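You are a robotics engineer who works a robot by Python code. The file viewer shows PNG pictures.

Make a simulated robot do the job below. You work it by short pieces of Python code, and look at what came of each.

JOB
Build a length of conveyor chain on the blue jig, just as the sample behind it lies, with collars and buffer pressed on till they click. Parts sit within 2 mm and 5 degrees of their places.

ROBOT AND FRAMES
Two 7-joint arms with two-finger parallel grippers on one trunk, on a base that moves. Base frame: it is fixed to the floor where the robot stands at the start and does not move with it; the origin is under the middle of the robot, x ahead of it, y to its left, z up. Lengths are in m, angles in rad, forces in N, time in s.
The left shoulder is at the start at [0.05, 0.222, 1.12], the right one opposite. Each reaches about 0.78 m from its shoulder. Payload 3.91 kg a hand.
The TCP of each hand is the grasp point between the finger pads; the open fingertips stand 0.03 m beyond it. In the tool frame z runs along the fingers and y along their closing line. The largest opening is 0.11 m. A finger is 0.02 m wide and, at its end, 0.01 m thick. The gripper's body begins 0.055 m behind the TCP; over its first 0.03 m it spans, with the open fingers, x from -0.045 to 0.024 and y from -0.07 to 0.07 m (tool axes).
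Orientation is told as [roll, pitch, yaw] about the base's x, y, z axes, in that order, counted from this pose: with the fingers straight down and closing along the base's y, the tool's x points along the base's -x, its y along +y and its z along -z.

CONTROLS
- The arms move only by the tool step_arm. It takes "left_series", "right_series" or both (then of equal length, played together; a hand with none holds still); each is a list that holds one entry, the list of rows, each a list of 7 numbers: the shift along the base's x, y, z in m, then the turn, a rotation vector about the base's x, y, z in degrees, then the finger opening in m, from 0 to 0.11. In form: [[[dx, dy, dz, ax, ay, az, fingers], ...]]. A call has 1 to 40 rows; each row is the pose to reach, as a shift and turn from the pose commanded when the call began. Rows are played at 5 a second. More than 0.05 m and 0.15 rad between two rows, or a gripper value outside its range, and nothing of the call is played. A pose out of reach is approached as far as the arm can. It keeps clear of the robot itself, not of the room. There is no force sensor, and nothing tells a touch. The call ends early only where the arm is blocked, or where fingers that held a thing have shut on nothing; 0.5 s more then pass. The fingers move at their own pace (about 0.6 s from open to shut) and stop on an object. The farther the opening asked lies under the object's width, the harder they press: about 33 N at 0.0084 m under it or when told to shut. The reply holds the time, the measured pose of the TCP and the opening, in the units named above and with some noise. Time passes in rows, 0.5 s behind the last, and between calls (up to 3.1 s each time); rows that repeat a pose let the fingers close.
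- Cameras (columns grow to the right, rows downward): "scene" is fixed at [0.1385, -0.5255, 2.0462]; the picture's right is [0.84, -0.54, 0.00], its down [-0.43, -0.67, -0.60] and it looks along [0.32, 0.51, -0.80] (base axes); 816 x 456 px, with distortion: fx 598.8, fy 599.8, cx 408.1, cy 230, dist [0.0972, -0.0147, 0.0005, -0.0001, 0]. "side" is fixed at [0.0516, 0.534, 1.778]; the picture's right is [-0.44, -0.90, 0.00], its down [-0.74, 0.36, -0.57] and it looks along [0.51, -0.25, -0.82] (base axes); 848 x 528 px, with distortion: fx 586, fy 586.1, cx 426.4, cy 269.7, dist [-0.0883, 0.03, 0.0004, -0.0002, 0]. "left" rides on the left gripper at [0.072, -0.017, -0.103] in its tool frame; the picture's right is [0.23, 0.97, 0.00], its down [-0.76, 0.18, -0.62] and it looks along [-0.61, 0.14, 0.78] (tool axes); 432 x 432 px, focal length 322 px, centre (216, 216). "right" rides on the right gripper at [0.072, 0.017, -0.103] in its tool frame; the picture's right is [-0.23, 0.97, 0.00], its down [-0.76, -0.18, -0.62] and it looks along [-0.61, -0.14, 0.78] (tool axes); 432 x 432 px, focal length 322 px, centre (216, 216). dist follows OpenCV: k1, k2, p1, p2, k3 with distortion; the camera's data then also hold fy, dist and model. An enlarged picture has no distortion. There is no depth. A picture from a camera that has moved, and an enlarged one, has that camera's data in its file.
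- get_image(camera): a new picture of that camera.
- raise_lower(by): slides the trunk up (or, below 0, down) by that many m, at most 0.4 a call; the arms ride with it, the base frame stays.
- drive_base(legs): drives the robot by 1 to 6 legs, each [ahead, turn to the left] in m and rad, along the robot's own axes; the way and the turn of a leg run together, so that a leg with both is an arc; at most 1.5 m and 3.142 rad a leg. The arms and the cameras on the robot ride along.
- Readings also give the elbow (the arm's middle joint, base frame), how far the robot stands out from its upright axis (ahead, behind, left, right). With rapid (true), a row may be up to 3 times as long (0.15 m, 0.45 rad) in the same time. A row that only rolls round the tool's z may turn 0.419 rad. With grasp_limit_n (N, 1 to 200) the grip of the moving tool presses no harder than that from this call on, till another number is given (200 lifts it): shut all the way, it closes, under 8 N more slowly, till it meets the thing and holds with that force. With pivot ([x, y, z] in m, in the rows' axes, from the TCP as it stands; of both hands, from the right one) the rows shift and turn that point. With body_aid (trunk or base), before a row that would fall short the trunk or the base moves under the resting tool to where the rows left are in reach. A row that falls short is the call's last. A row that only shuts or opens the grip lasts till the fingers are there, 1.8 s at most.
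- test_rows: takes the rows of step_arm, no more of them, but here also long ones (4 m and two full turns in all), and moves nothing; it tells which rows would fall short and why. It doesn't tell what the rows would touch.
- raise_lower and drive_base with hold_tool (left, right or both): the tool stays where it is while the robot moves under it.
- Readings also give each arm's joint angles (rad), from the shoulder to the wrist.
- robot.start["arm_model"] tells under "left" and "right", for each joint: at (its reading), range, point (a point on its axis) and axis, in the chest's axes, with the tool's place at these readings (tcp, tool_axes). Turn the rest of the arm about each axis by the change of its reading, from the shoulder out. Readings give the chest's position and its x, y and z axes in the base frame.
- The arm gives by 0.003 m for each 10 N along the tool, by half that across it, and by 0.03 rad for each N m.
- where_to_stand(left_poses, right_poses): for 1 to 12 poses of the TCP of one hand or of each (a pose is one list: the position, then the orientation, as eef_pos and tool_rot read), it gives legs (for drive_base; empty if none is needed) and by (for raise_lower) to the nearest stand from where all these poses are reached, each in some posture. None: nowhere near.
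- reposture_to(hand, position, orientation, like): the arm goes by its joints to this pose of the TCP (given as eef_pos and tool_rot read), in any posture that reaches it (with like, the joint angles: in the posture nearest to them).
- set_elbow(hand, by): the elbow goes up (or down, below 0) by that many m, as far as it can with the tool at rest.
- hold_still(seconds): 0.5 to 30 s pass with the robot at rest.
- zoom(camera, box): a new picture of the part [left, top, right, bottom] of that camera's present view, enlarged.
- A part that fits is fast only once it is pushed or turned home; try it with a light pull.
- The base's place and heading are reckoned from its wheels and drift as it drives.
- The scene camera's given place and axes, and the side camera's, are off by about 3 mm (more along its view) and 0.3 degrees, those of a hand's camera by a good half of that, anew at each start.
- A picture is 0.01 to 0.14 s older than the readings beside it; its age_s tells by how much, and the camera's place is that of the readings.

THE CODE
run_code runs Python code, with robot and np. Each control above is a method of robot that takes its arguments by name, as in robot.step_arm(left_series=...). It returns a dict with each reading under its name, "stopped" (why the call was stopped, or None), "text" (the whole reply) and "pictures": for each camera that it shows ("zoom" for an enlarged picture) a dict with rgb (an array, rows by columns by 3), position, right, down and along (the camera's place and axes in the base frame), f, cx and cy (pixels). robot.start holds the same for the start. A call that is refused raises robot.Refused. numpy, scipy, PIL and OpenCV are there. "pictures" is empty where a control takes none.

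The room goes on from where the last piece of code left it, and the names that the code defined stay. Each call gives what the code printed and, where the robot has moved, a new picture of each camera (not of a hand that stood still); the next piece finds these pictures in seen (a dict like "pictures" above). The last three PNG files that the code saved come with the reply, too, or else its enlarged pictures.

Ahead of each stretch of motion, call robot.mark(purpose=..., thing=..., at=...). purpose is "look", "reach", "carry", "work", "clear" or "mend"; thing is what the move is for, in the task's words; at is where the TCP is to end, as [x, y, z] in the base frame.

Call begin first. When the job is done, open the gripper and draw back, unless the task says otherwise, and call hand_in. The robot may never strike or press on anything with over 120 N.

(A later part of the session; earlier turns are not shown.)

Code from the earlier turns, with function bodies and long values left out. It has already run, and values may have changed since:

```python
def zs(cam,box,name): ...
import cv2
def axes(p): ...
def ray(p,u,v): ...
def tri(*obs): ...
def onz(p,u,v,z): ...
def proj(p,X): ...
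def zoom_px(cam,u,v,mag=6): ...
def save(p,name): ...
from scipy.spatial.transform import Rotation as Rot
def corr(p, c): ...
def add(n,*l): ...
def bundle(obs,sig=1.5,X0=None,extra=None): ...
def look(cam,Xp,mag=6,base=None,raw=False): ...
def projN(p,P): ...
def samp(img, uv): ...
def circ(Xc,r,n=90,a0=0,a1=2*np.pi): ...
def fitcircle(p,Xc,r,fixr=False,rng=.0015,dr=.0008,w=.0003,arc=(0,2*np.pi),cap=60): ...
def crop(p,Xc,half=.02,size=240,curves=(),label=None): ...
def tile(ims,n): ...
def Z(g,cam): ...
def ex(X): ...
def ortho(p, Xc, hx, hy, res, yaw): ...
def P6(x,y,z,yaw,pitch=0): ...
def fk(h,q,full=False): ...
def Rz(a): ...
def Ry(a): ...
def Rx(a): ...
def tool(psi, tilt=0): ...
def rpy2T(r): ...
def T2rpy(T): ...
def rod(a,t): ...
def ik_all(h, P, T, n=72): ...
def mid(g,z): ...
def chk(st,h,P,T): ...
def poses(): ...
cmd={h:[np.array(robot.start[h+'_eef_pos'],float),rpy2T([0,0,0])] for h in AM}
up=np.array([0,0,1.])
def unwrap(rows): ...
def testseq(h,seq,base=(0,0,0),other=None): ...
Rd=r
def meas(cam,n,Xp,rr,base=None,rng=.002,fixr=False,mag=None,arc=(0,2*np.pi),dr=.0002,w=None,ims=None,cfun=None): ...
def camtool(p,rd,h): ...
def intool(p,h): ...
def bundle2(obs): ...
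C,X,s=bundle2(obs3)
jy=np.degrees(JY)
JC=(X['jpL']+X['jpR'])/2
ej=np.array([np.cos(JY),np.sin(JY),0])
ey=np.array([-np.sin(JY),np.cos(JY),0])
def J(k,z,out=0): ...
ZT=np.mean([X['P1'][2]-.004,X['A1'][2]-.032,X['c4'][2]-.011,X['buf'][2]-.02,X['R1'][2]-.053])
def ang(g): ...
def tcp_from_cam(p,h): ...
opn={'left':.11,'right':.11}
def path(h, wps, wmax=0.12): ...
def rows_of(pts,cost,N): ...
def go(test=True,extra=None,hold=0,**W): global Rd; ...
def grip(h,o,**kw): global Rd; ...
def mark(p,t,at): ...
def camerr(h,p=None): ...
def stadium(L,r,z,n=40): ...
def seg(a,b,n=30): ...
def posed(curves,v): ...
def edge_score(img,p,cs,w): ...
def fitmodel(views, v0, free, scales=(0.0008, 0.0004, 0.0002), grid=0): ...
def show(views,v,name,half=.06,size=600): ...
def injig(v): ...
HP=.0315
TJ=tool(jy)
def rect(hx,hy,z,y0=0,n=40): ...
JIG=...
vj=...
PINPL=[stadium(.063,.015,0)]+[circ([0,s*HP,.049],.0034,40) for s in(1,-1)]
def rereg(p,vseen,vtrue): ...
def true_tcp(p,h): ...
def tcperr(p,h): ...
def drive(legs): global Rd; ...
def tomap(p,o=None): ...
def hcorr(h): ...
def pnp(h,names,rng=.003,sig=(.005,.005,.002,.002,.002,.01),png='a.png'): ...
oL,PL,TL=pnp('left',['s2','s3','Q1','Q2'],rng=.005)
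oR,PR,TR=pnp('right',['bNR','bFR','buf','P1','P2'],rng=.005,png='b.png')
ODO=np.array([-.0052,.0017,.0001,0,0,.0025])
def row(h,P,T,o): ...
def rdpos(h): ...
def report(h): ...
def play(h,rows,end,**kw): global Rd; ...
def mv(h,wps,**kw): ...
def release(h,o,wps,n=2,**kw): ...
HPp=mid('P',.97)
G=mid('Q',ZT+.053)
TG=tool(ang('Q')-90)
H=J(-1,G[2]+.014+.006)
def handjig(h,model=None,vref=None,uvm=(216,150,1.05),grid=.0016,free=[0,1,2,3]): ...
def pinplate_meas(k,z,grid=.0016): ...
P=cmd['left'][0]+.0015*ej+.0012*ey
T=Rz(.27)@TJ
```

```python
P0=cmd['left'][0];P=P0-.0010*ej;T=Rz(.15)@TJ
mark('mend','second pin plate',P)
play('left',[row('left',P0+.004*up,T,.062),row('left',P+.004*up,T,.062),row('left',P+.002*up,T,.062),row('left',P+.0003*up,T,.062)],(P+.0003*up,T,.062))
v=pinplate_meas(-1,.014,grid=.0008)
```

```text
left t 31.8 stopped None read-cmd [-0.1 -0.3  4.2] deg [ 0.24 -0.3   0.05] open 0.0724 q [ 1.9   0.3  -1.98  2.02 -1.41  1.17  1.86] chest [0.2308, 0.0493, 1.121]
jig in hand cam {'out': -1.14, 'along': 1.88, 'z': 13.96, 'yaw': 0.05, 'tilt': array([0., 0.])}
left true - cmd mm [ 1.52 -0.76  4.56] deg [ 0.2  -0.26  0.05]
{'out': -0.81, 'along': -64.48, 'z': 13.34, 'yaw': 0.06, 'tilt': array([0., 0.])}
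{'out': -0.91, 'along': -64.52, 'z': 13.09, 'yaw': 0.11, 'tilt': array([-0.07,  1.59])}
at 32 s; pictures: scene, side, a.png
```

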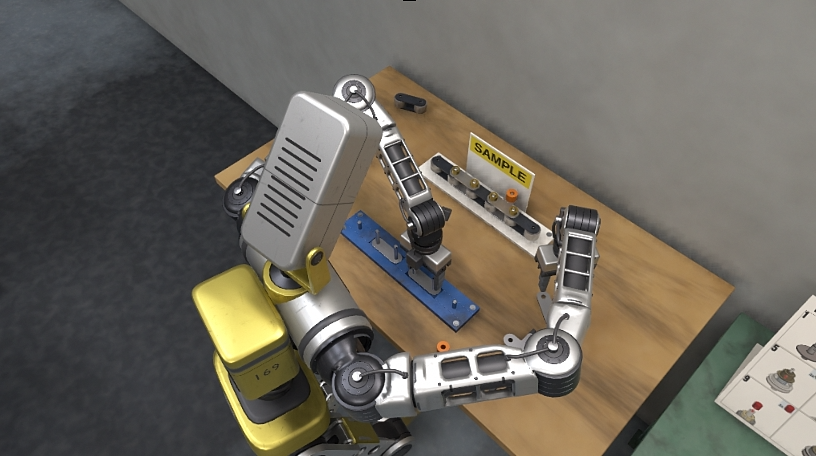

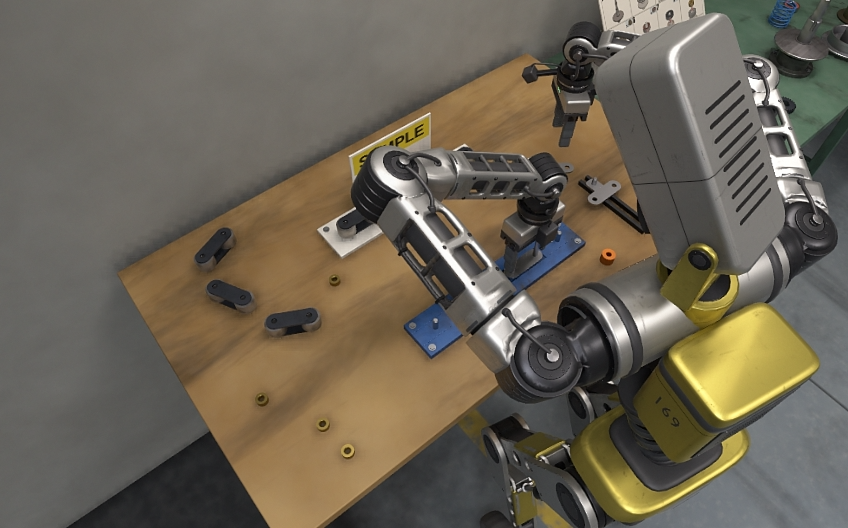

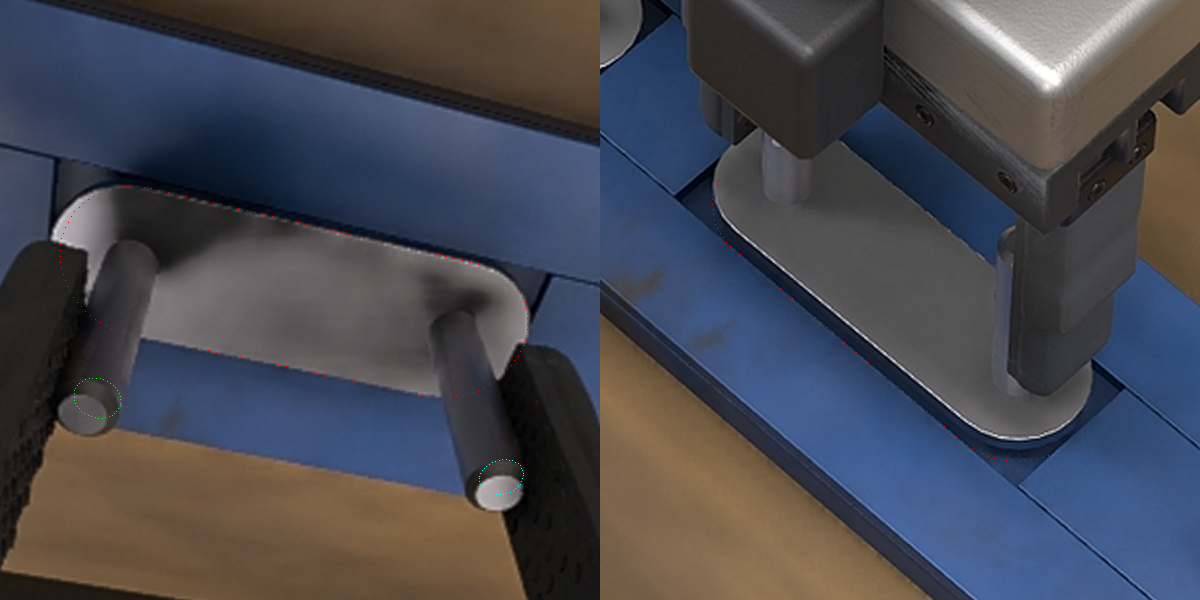

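```python
v=pinplate_meas(-1,.018,grid=.0016)
pd_=look('side',J(-1,ZT+.03));ph=hcorr('left')(zoom_px('left',220,135,2))
save(np.hstack([crop(pd_,J(-1,ZT+.016),.06,700),cv2.resize(ph['rgb'],(700,700),interpolation=cv2.INTER_CUBIC)]),'b.png')
```

```text
jig in hand cam {'out': -1.14, 'along': 1.88, 'z': 13.97, 'yaw': 0.05, 'tilt': array([0., 0.])}
left true - cmd mm [ 1.52 -0.77  4.56] deg [ 0.2  -0.26  0.05]
{'out': 0.75, 'along': -63.16, 'z': 17.47, 'yaw': 0.33, 'tilt': array([0., 0.])}
{'out': 0.9, 'along': -63.14, 'z': 17.28, 'yaw': 0.4, 'tilt': array([-0.06, -0.81])}
at 32 s; pictures: a.png, b.png
```

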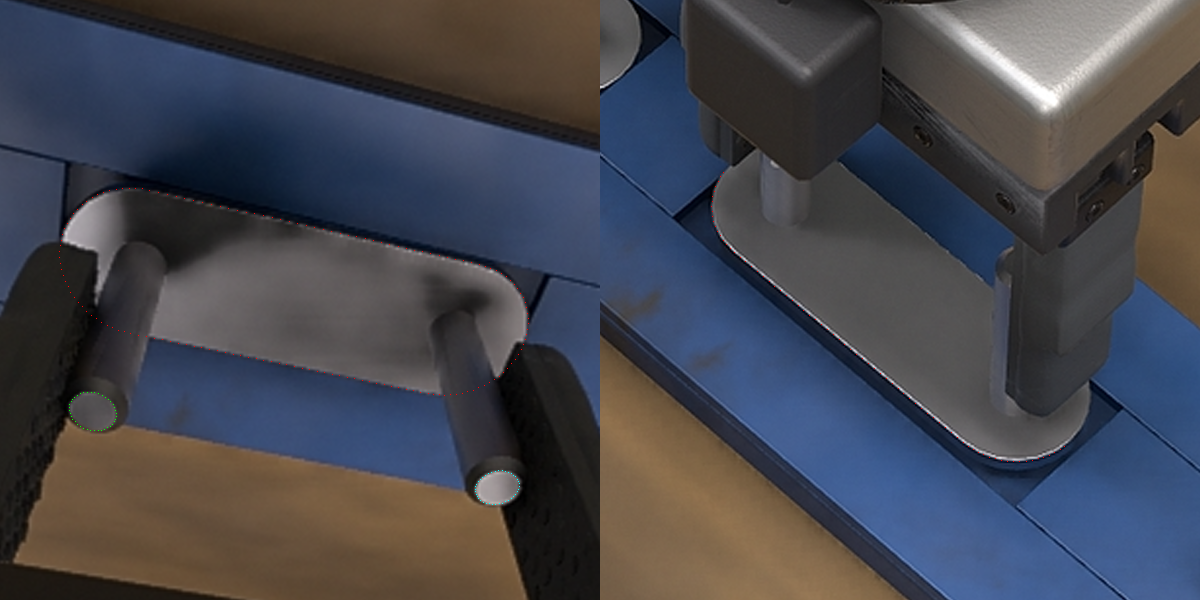

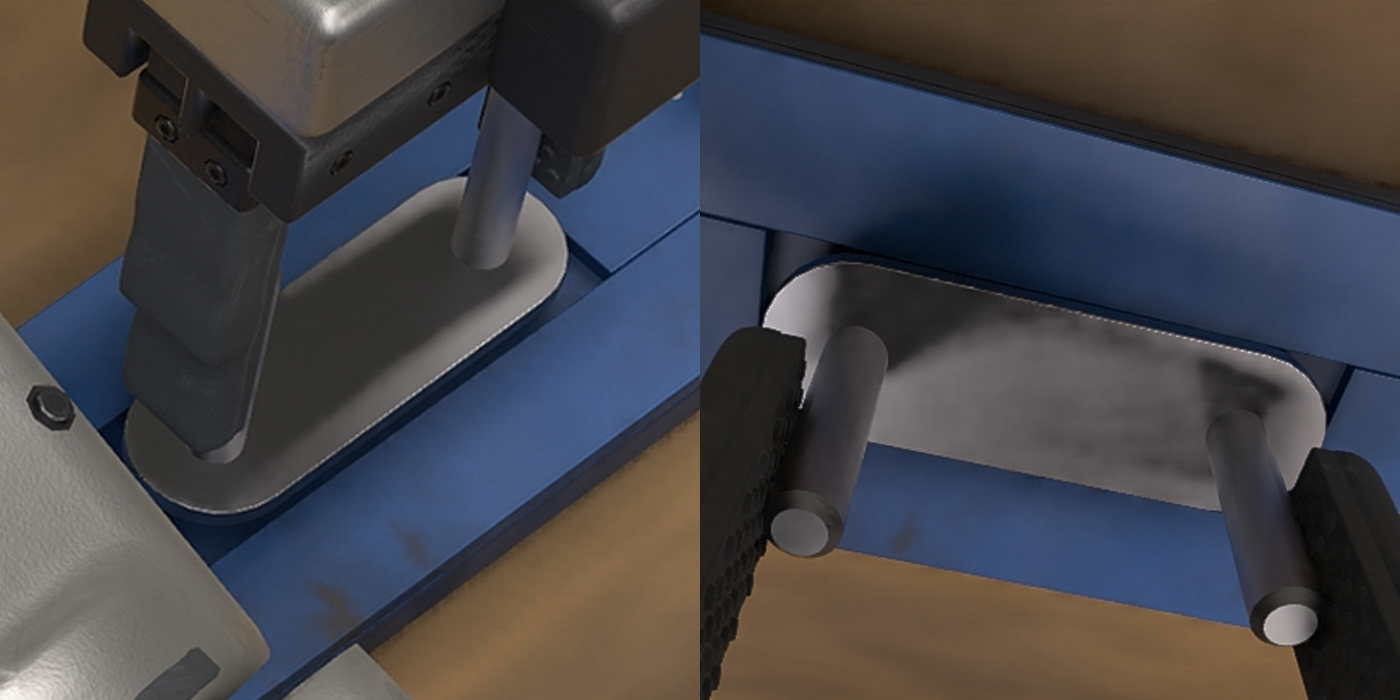

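```python
P0=cmd['left'][0];P=P0-.0009*ej;T=Rz(-.05)@TJ
mark('mend','second pin plate',P)
play('left',[row('left',P+.0025*up,T,.062),row('left',P-.0005*ej+.0025*up,T,.062),row('left',P-.0005*ej+.0015*up,T,.062),row('left',P,T,.062)],(P,T,.062))
v=pinplate_meas(-1,.014 if (rdpos('left')-P)[2]<.0025 else .018,grid=.0008)
```

```text
left t 32.8 stopped None read-cmd [-0.1 -0.6  1.4] deg [0.13 0.21 0.07] open 0.0724 q [ 1.89  0.3  -1.98  2.02 -1.42  1.17  1.86] chest [0.2324, 0.0495, 1.1211]
jig in hand cam {'out': -0.62, 'along': 0.67, 'z': 14.25, 'yaw': -0.03, 'tilt': array([0., 0.])}
left true - cmd mm [ 0.91 -1.53  0.98] deg [0.1  0.12 0.13]
{'out': -0.81, 'along': -63.78, 'z': 14.34, 'yaw': 0.15, 'tilt': array([0., 0.])}
{'out': -0.72, 'along': -63.73, 'z': 14.27, 'yaw': 0.18, 'tilt': array([ 0.05, -0.51])}
at 33 s; pictures: scene, left, side, a.png
```

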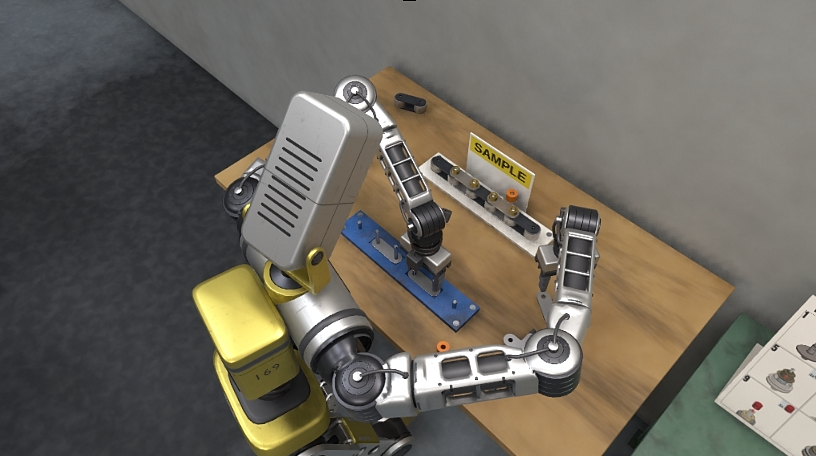

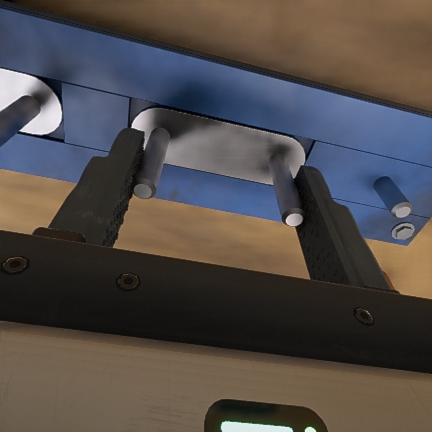

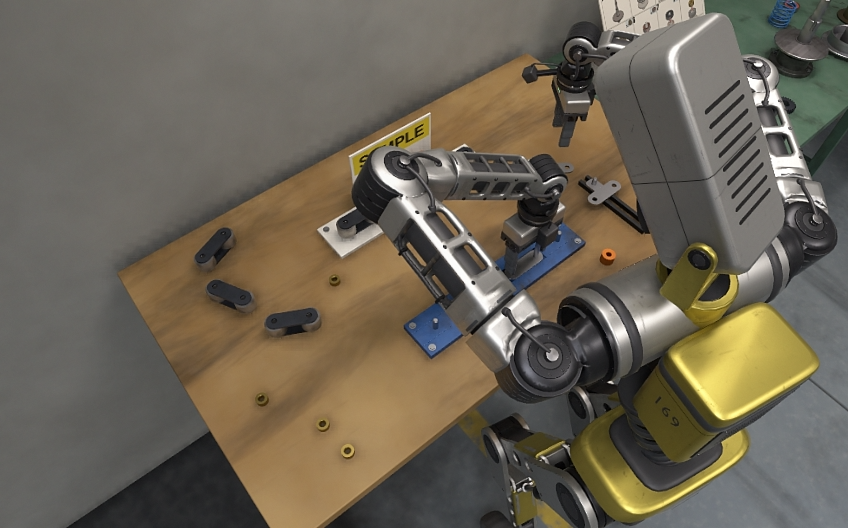

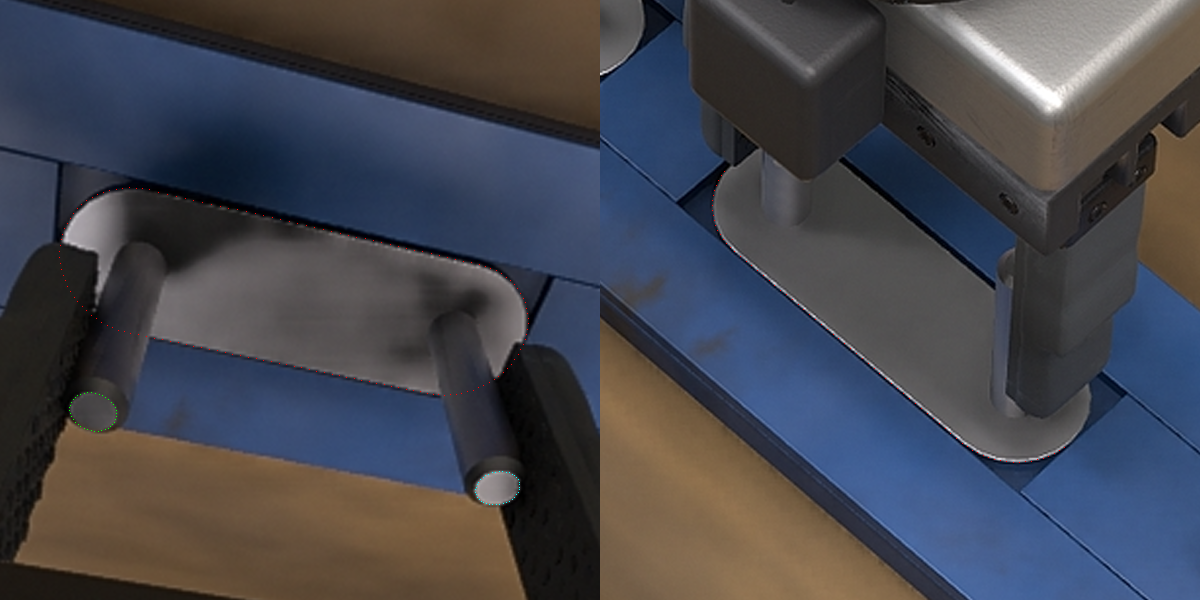

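```python
LINK=[stadium(.063,.015,0)]+[circ([0,s*HP,0],.0053,50) for s in(1,-1)]
def vof(g): return np.r_[(X[g+'1']+X[g+'2'])/2,ang(g)-90,0,0]
def recheck(g,cam,model=None,png='a.png',uvm=(216,130,1.3)):
    model=model or LINK;v0=vof(g)
    p=look(cam,v0[:3]) if cam in('scene','side') else hcorr(cam)(zoom_px(cam,*uvm))
    v=fitmodel([(p,model)],v0,[0,1,3] if cam in('scene','side') else [0,1,2,3],grid=.0024);print(g,cam,'off by',np.round((v-v0)[:3]*1000,2),round(v[3]-v0[3],2))
    show([(p,model)],v,png,size=450)
    if cam in('left','right'): tcperr(rereg(p,v,v0),cam)
    return v
vC=recheck('C','side',png='b.png');assert np.linalg.norm((vC-vof('C'))[:3])<.0005
P=cmd['left'][0];G=mid('C',ZT+.038);TG=tool(ang('C')-90)
mark('clear','second pin plate',P+.06*up)
release('left',.088,[(P+.055*up,TJ,.092,.025)])
mark('reach','first roller link',G)
mv('left',[(J(0,.99,.04),tool(6),.10,.04,.05),(G+.085*up,TG,.11,.045,.04),(G+.04*up,TG,.11,.018)])
recheck('C','left');
```

```text
C side off by [-0.05  0.02  0.  ] -0.02
left t 34.7 stopped None read-cmd [-0.7  0.6  0.2] deg [0.13 0.21 0.02] open 0.0914 q [ 1.98  0.34 -1.88  2.03 -1.28  1.26  1.81] chest [0.2324, 0.0495, 1.1211]
left t 37.9 stopped None read-cmd [-2.1  0.2 -0.6] deg [ 0.13  0.03 -0.07] open 0.1096 q [ 1.96  1.39 -2.07  1.63 -1.51  1.45 -0.03] chest [0.2324, 0.0495, 1.1209]
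C left off by [-0.87  1.61 -1.04] 0.06
left true - cmd mm [-0.31 -1.29 -0.59] deg [ 0.15 -0.08 -0.11]
at 38 s; pictures: scene, left, side, b.png, a.png
```

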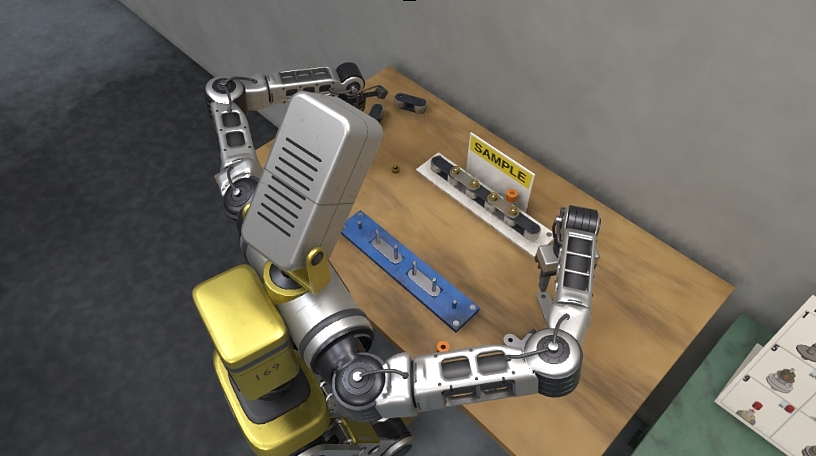

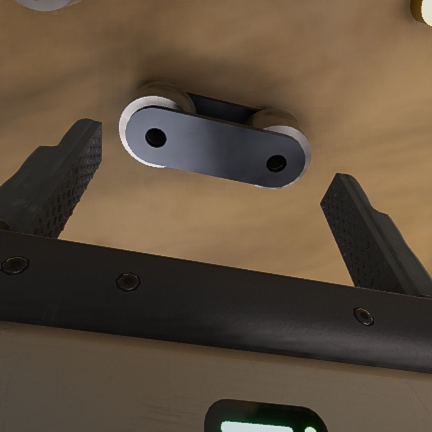

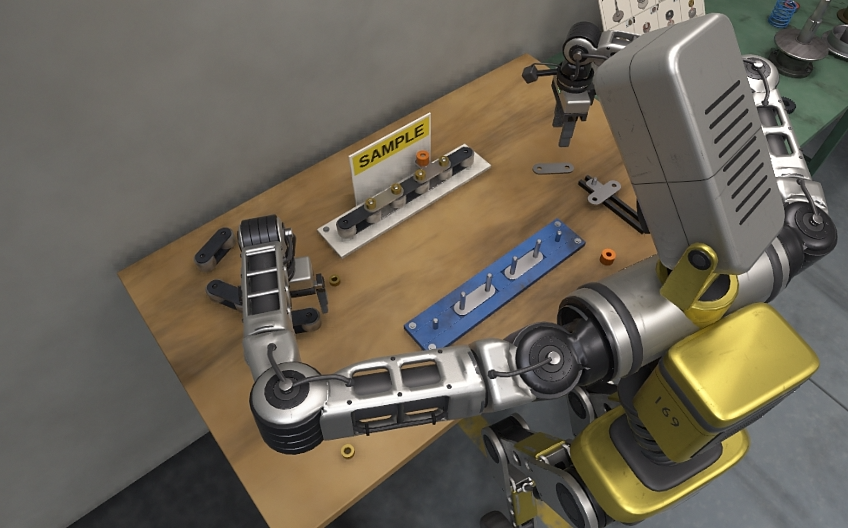

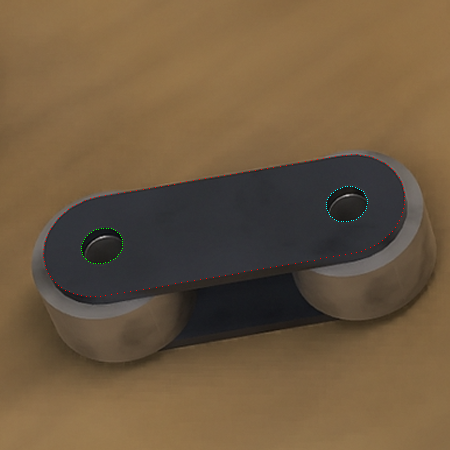

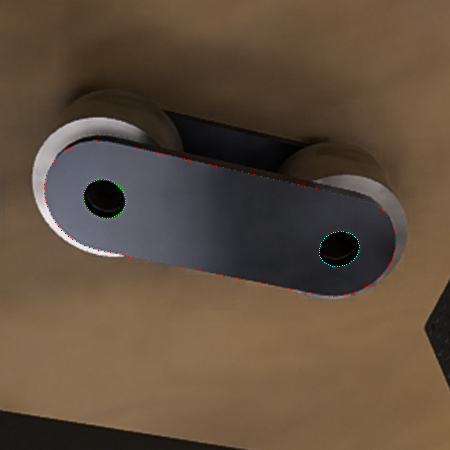

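```python
cmd['left'][0]=cmd['left'][0]+[.0002,-.001,.0002]
PIN={2.5:X['jpL'].copy(),-2.5:X['jpR'].copy()}
def PINTOP(y=0,z=0): return [circ([0,y,z],.0034,40),circ([0,y,z-.0018],.005,50)]
def measure_pins(ks=(1,-1),cams_=('scene','side'),plate=True,png='b.png'):
    ims=[]
    for k in ks:
        model=([stadium(.063,.015,0)] if plate else [])+[circ([0,s*HP,.049],.0034,60) for s in(1,-1)]
        views=[(look(c,J(k,ZT+.035)),model) for c in cams_]
        v=fitmodel(views,np.r_[J(k,vj[2]+.0002),jy,0,0],[0,1,2,3] if len(cams_)>1 else [0,1,3],scales=(.0004,.0002),grid=.0008);print('pin plate',k,injig(v))
        for s in(1,-1): PIN[k+s*.5]=posed([np.array([[0,s*HP,.049]])],v)[0][0]
        ims+=[crop(p,v[:3]+.02*up,.06,400,posed(cs,v)) for p,cs in views]
    save(tile(ims,len(ims)),png)
measure_pins()
mv('left',[(G,TG,.11,.016)])
grip('left',.09)
assert abs(Rd['left_opening']-.1005)<.002
def seat(k):
    a,b=PIN[k+.5],PIN[k-.5];d=a-b;return (a+b)[:2]/2,np.degrees(np.arctan2(d[1],d[0]))-90,np.linalg.norm(d[:2])
c,yw,L=seat(2);print(c,yw,L)
TS=tool(yw);H=np.r_[c,G[2]+.063+.005]
mark('carry','first roller link',np.r_[c,G[2]+.014])
mv('left',[(G+.085*up,TG,.09,.025,.045),(H+.022*up,TS,.09,.04,.02),(H,TS,.09,.01)])
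```

```text
pin plate 1 {'out': 0.53, 'along': 62.28, 'z': 13.91, 'yaw': -0.1, 'tilt': array([0., 0.])}
pin plate -1 {'out': -0.62, 'along': -63.71, 'z': 13.95, 'yaw': 0.21, 'tilt': array([0., 0.])}
left t 39.3 stopped None read-cmd [-1.4  1.   1.1] deg [ 0.13  0.03 -0.07] open 0.1096 q [ 1.87  1.38 -2.09  1.62 -1.53  1.34 -0.04] chest [0.2324, 0.0495, 1.1209]
left grip 0.09 -> 0.1005 None t 39.9
[0.5181 0.2588] 13.338756125234156 0.06375407455102881
left t 42.9 stopped None read-cmd [-2.5  2.  -0.2] deg [ 0.21  0.11 -0.38] open 0.1005 q [ 2.04  1.09 -2.02  2.44 -1.45  1.4   1.52] chest [0.2326, 0.0485, 1.1199]
at 43 s; pictures: scene, left, side, b.png
```

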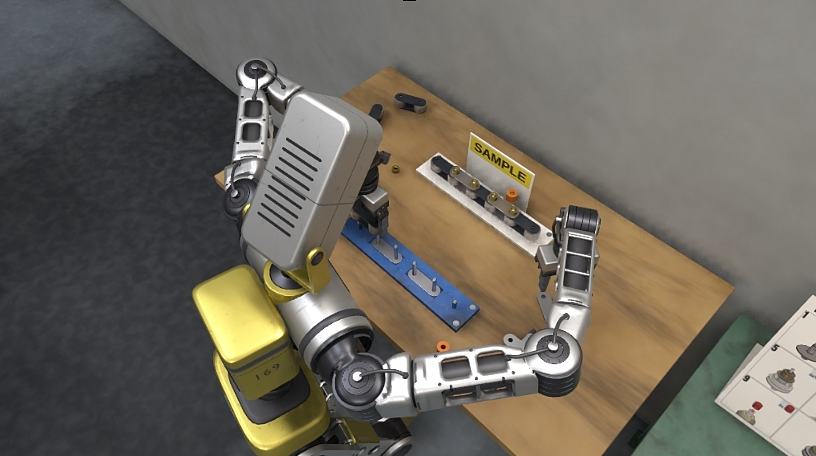

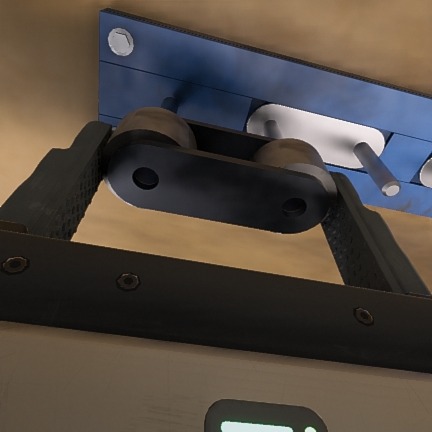

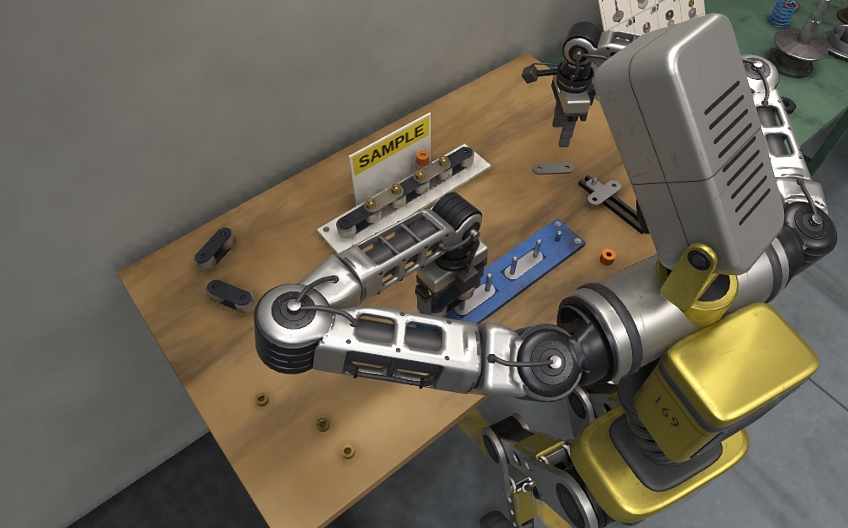

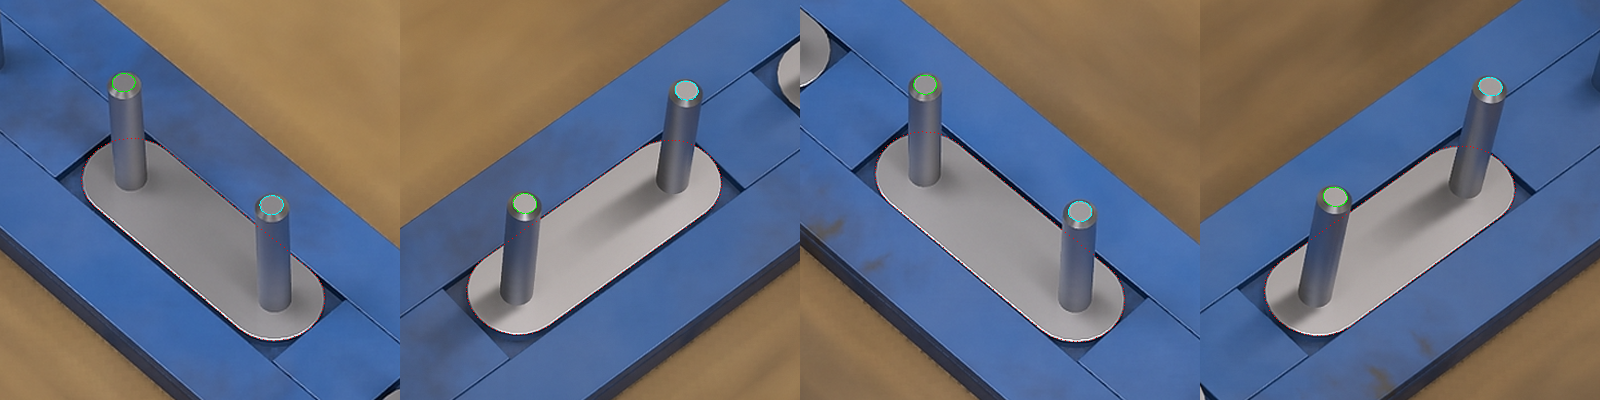

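```python
def tojig(P): return (np.array(P)-vj[:3])@Rz(vj[3])
def jigmodel(pins=(),plates=(),links=()):
    m=[seg((.0158,-.2,0),(.0158,.2,0),200),seg((.04,-.2,0),(.04,.2,0),100),seg((-.0158,-.2,0),(-.0158,.2,0),100)]
    m+=[seg((-.0158,k*.063+s*.0473,0),(.0158,k*.063+s*.0473,0),20) for s in(1,-1) for k in(1,-1)]
    m+=[circ(tojig(X[n]),.0067,40) for n in('bFL','bFR','bNL','bNR')]
    m+=[circ(tojig(PIN[k]),.0034,60) for k in pins]
    for k in plates:
        c,yw,L=seat(k);m+=[tojig(posed([stadium(.063,.015,0,25)],np.r_[c,vj[2]+.0001,yw,0,0])[0])]
    for v in links: m+=[tojig(c) for c in posed(LINK,v)]
    return m
LINKH=LINK+[seg((.015,-.012,-.028),(.015,.012,-.028),20)]+[circ([0,s*HP,-.004],.019,30,-1.2,1.2) for s in(1,-1)]+[circ([0,s*HP,-.028],.019,30,-1.,1.) for s in(1,-1)]
def link_meas(k,z,model,uvm=(216,150,1.0),grid=.0016,scene=False):
    ph=handjig('left',model,uvm=uvm);c,yw,L=seat(k)
    views=[(ph,LINKH)]
    if scene: views.append((look('scene',np.r_[c,ZT+z-.02]),[stadium(.063,.015,0)[70:125]]+[circ([0,s*HP,-.028],.019,30,2.4,4.6) for s in(1,-1)]))
    v=fitmodel(views,np.r_[c,ZT+z,yw,0,0],[0,1,2,3],grid=grid);print(injig(v))
    v=fitmodel(views,v,[0,1,2,3,4,5],scales=(.0004,.0002));print(injig(v))
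    hb=posed([np.array([[0,HP,-.032],[0,-HP,-.032]])],v)[0]
    for s,b in zip((1,-1),hb): d=(b-PIN[k+s*.5])*1000;print(' hole-pin out %.2f along %.2f up %.2f'%(d@ej,d@ey,d[2]))
    show(views,v,'a.png',half=.075,size=700);show([(ph,model)],np.r_[vj],'b.png',half=.3,size=1100);return v
v=link_meas(2,.100,jigmodel([.5],[1]),scene=True)
```

```text
jig in hand cam {'out': -0.66, 'along': 1.28, 'z': 13.93, 'yaw': 0.07, 'tilt': array([0., 0.])}
left true - cmd mm [-0.56  0.63 -1.21] deg [ 0.24  0.18 -0.47]
{'out': 0.81, 'along': 126.2, 'z': 98.43, 'yaw': 0.2, 'tilt': array([0., 0.])}
{'out': 0.84, 'along': 126.19, 'z': 98.43, 'yaw': 0.2, 'tilt': array([0.02, 0.23])}
 hole-pin out 0.60 along 0.17 up 26.42
 hole-pin out 0.24 along 0.92 up 3.51
at 43 s; pictures: a.png, b.png
```

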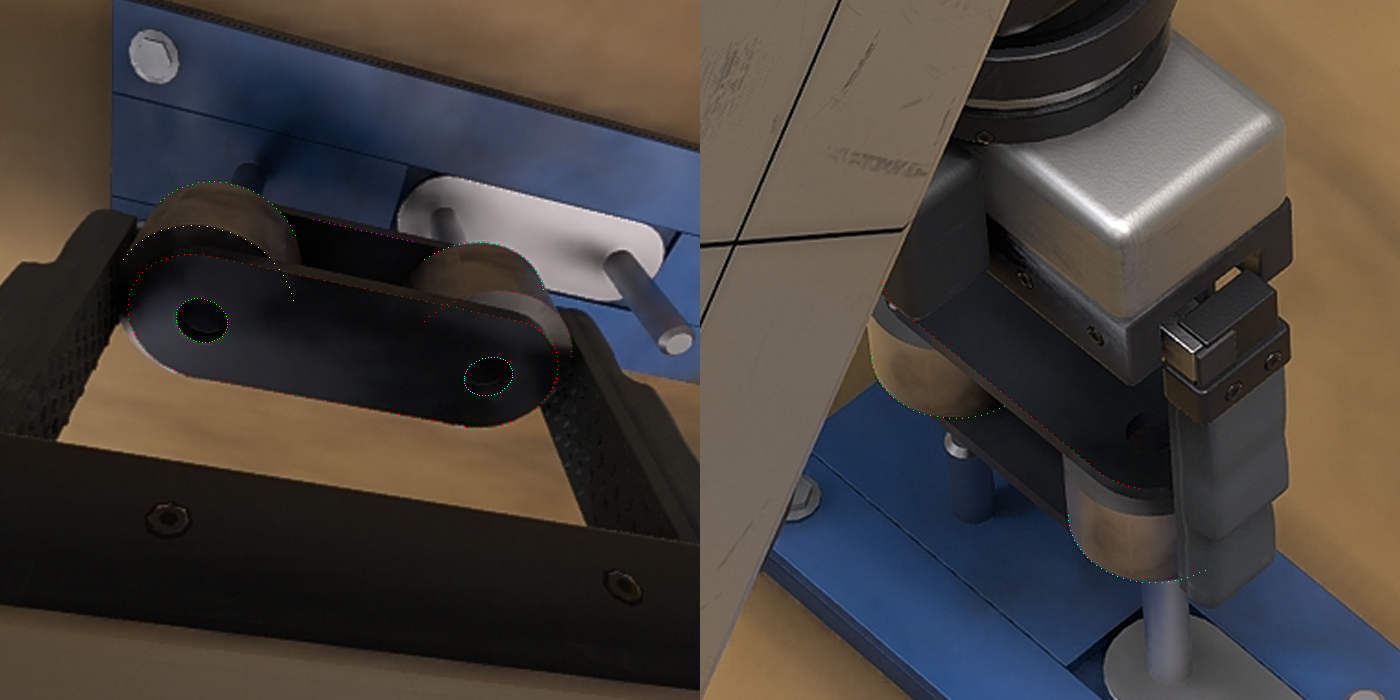

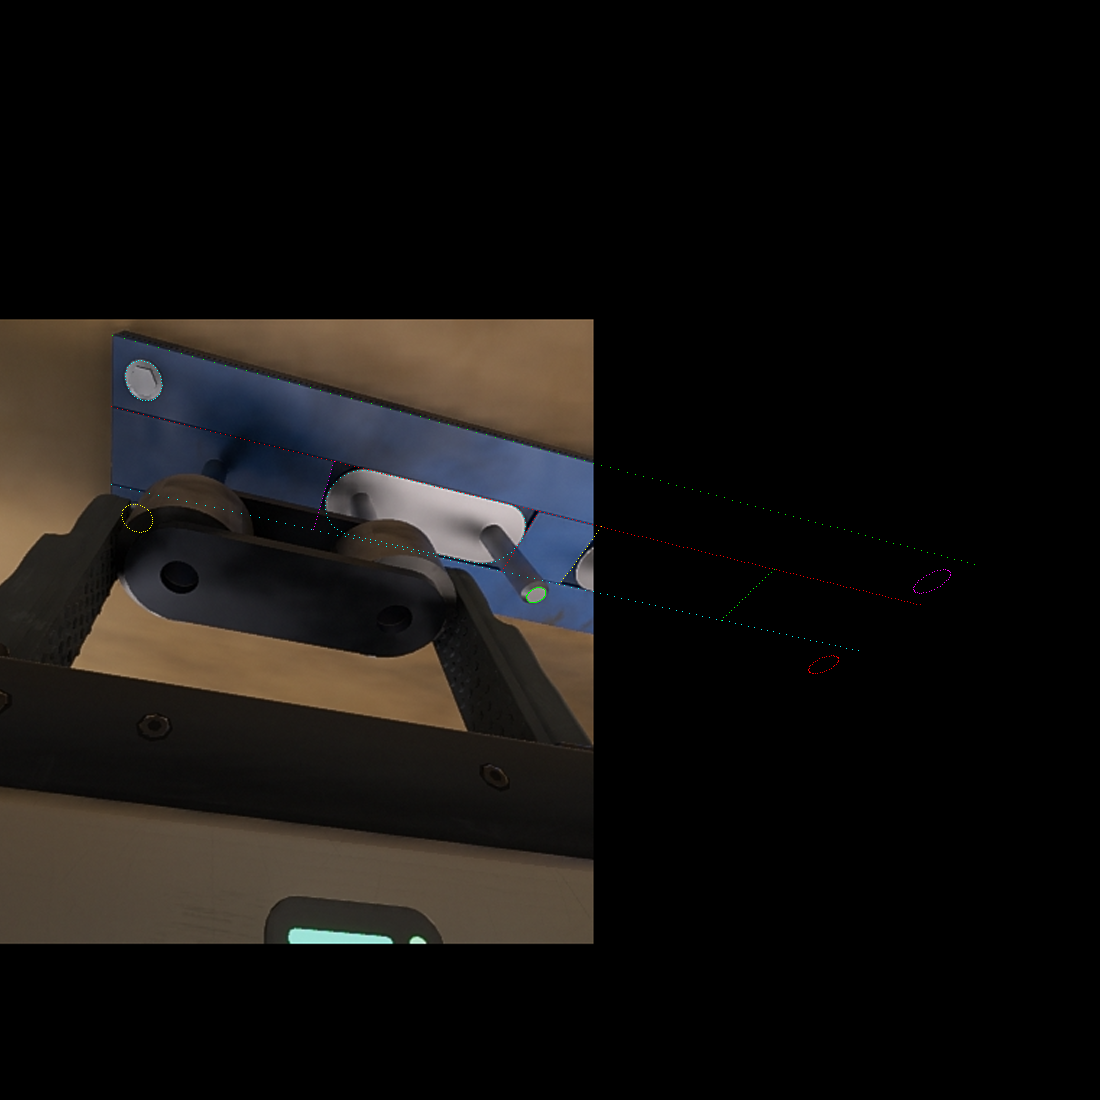

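```python
P=cmd['left'][0]-.0007*ej-.0004*ey;T=cmd['left'][1]
mv('left',[(P-.002*up,T,.09,.004),(P-.013*up,T,.09,.005)])
assert (rdpos('left')-cmd['left'][0])[2]<.003
mv('left',[(P-.0535*up,T,.09,.007)])
dz=(rdpos('left')-cmd['left'][0])[2]
v=link_meas(2,.046+max(dz-.001,0),jigmodel([.5],[]),scene=True)
```

```text
left t 44.4 stopped None read-cmd [-0.9  1.2 -0.2] deg [0.09 0.14 0.02] open 0.1005 q [ 2.01  1.08 -2.04  2.44 -1.5   1.37  1.53] chest [0.2325, 0.0484, 1.1199]
left t 46.2 stopped None read-cmd [-0.4  2.9 -0.5] deg [0.09 0.14 0.02] open 0.1005 q [ 1.89  1.07 -2.1   2.43 -1.65  1.3   1.56] chest [0.2325, 0.0484, 1.1199]
jig in hand cam {'out': -0.79, 'along': 0.92, 'z': 13.91, 'yaw': -0.24, 'tilt': array([0., 0.])}
left true - cmd mm [0.12 1.35 0.03] deg [0.05 0.12 0.21]
{'out': 0.96, 'along': 126.29, 'z': 46.17, 'yaw': 0.77, 'tilt': array([0., 0.])}
{'out': 1.02, 'along': 126.27, 'z': 46.2, 'yaw': 0.74, 'tilt': array([0.08, 0.24])}
 hole-pin out 0.48 along 0.28 up -25.78
 hole-pin out 0.71 along 1.04 up -48.75
at 46 s; pictures: scene, left, side, a.png, b.png
```

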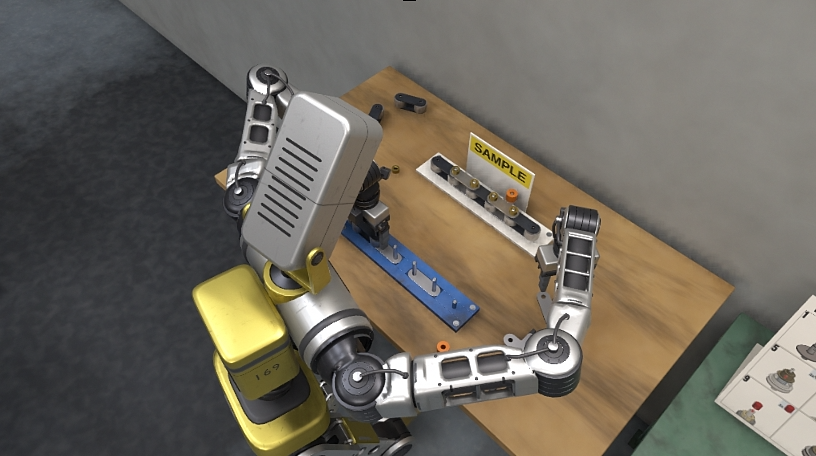

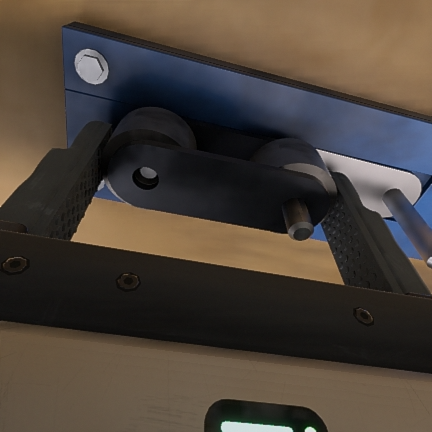

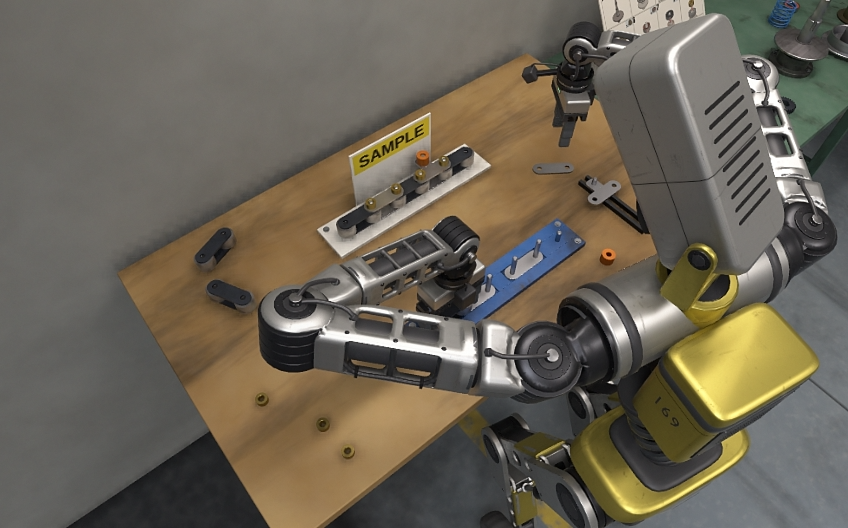

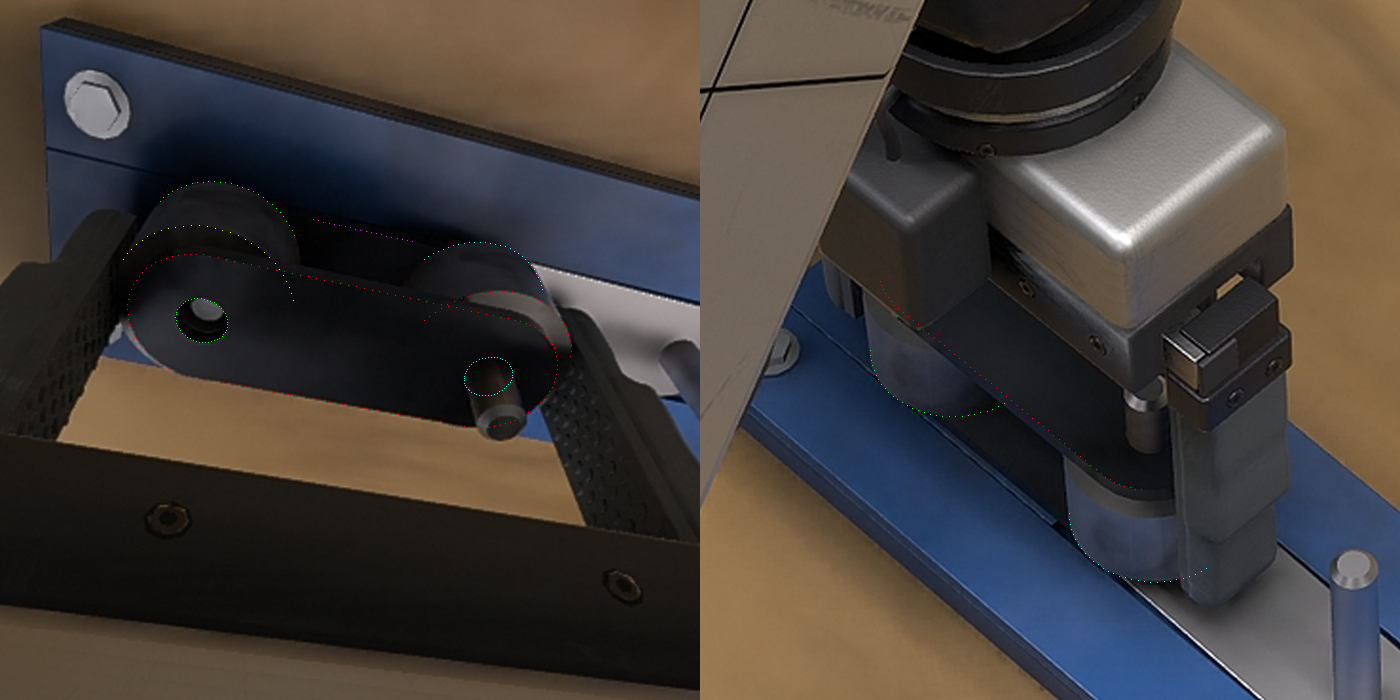

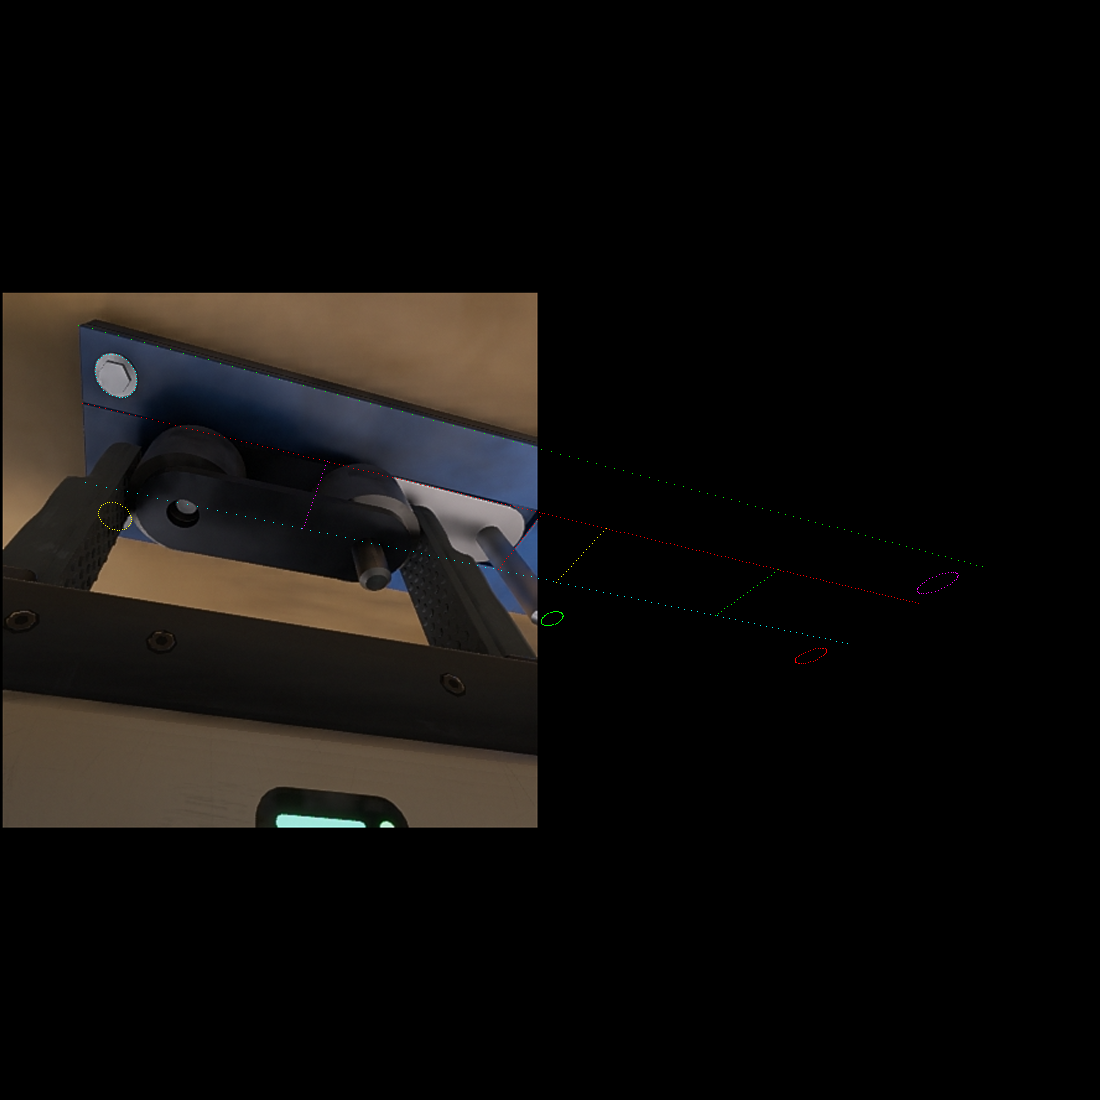

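```python
vB=recheck('B','side',png='b.png');assert np.linalg.norm((vB-vof('B'))[:3])<.0005
P=cmd['left'][0];G=mid('B',ZT+.038);TG=tool(ang('B')-90)
mark('clear','first roller link',P+.06*up)
release('left',.11,[(P+.06*up,cmd['left'][1],.11,.025)],n=1)
mark('reach','second roller link',G)
mv('left',[(G+.085*up,TG,.11,.045,.04),(G+.04*up,TG,.11,.018)])
recheck('B','left');
measure_pins(plate=False,png='c.png')
```

```text
B side off by [0.04 0.06 0.  ] -0.01
left t 47.8 stopped None read-cmd [-1.4  2.5  0.4] deg [0.03 0.12 0.02] open 0.1099 q [ 2.06  1.09 -2.01  2.44 -1.43  1.41  1.52] chest [0.2311, 0.0479, 1.122]
left t 50.8 stopped None read-cmd [-0.8  2.5  0.5] deg [ 0.09  0.16 -0.08] open 0.1099 q [ 1.68  0.94 -1.95  0.65 -1.31  1.46 -1.18] chest [0.2311, 0.0479, 1.1216]
B left off by [ 0.73  1.56 -0.63] 0.05
left true - cmd mm [-0.98 -0.08  0.84] deg [ 0.15  0.12 -0.15]
pin plate 1 {'out': 0.12, 'along': 63.01, 'z': 14.08, 'yaw': -1.09, 'tilt': array([0., 0.])}
pin plate -1 {'out': -0.6, 'along': -63.73, 'z': 14.06, 'yaw': 0.2, 'tilt': array([0., 0.])}
at 51 s; pictures: scene, left, side, b.png, a.png, c.png
```

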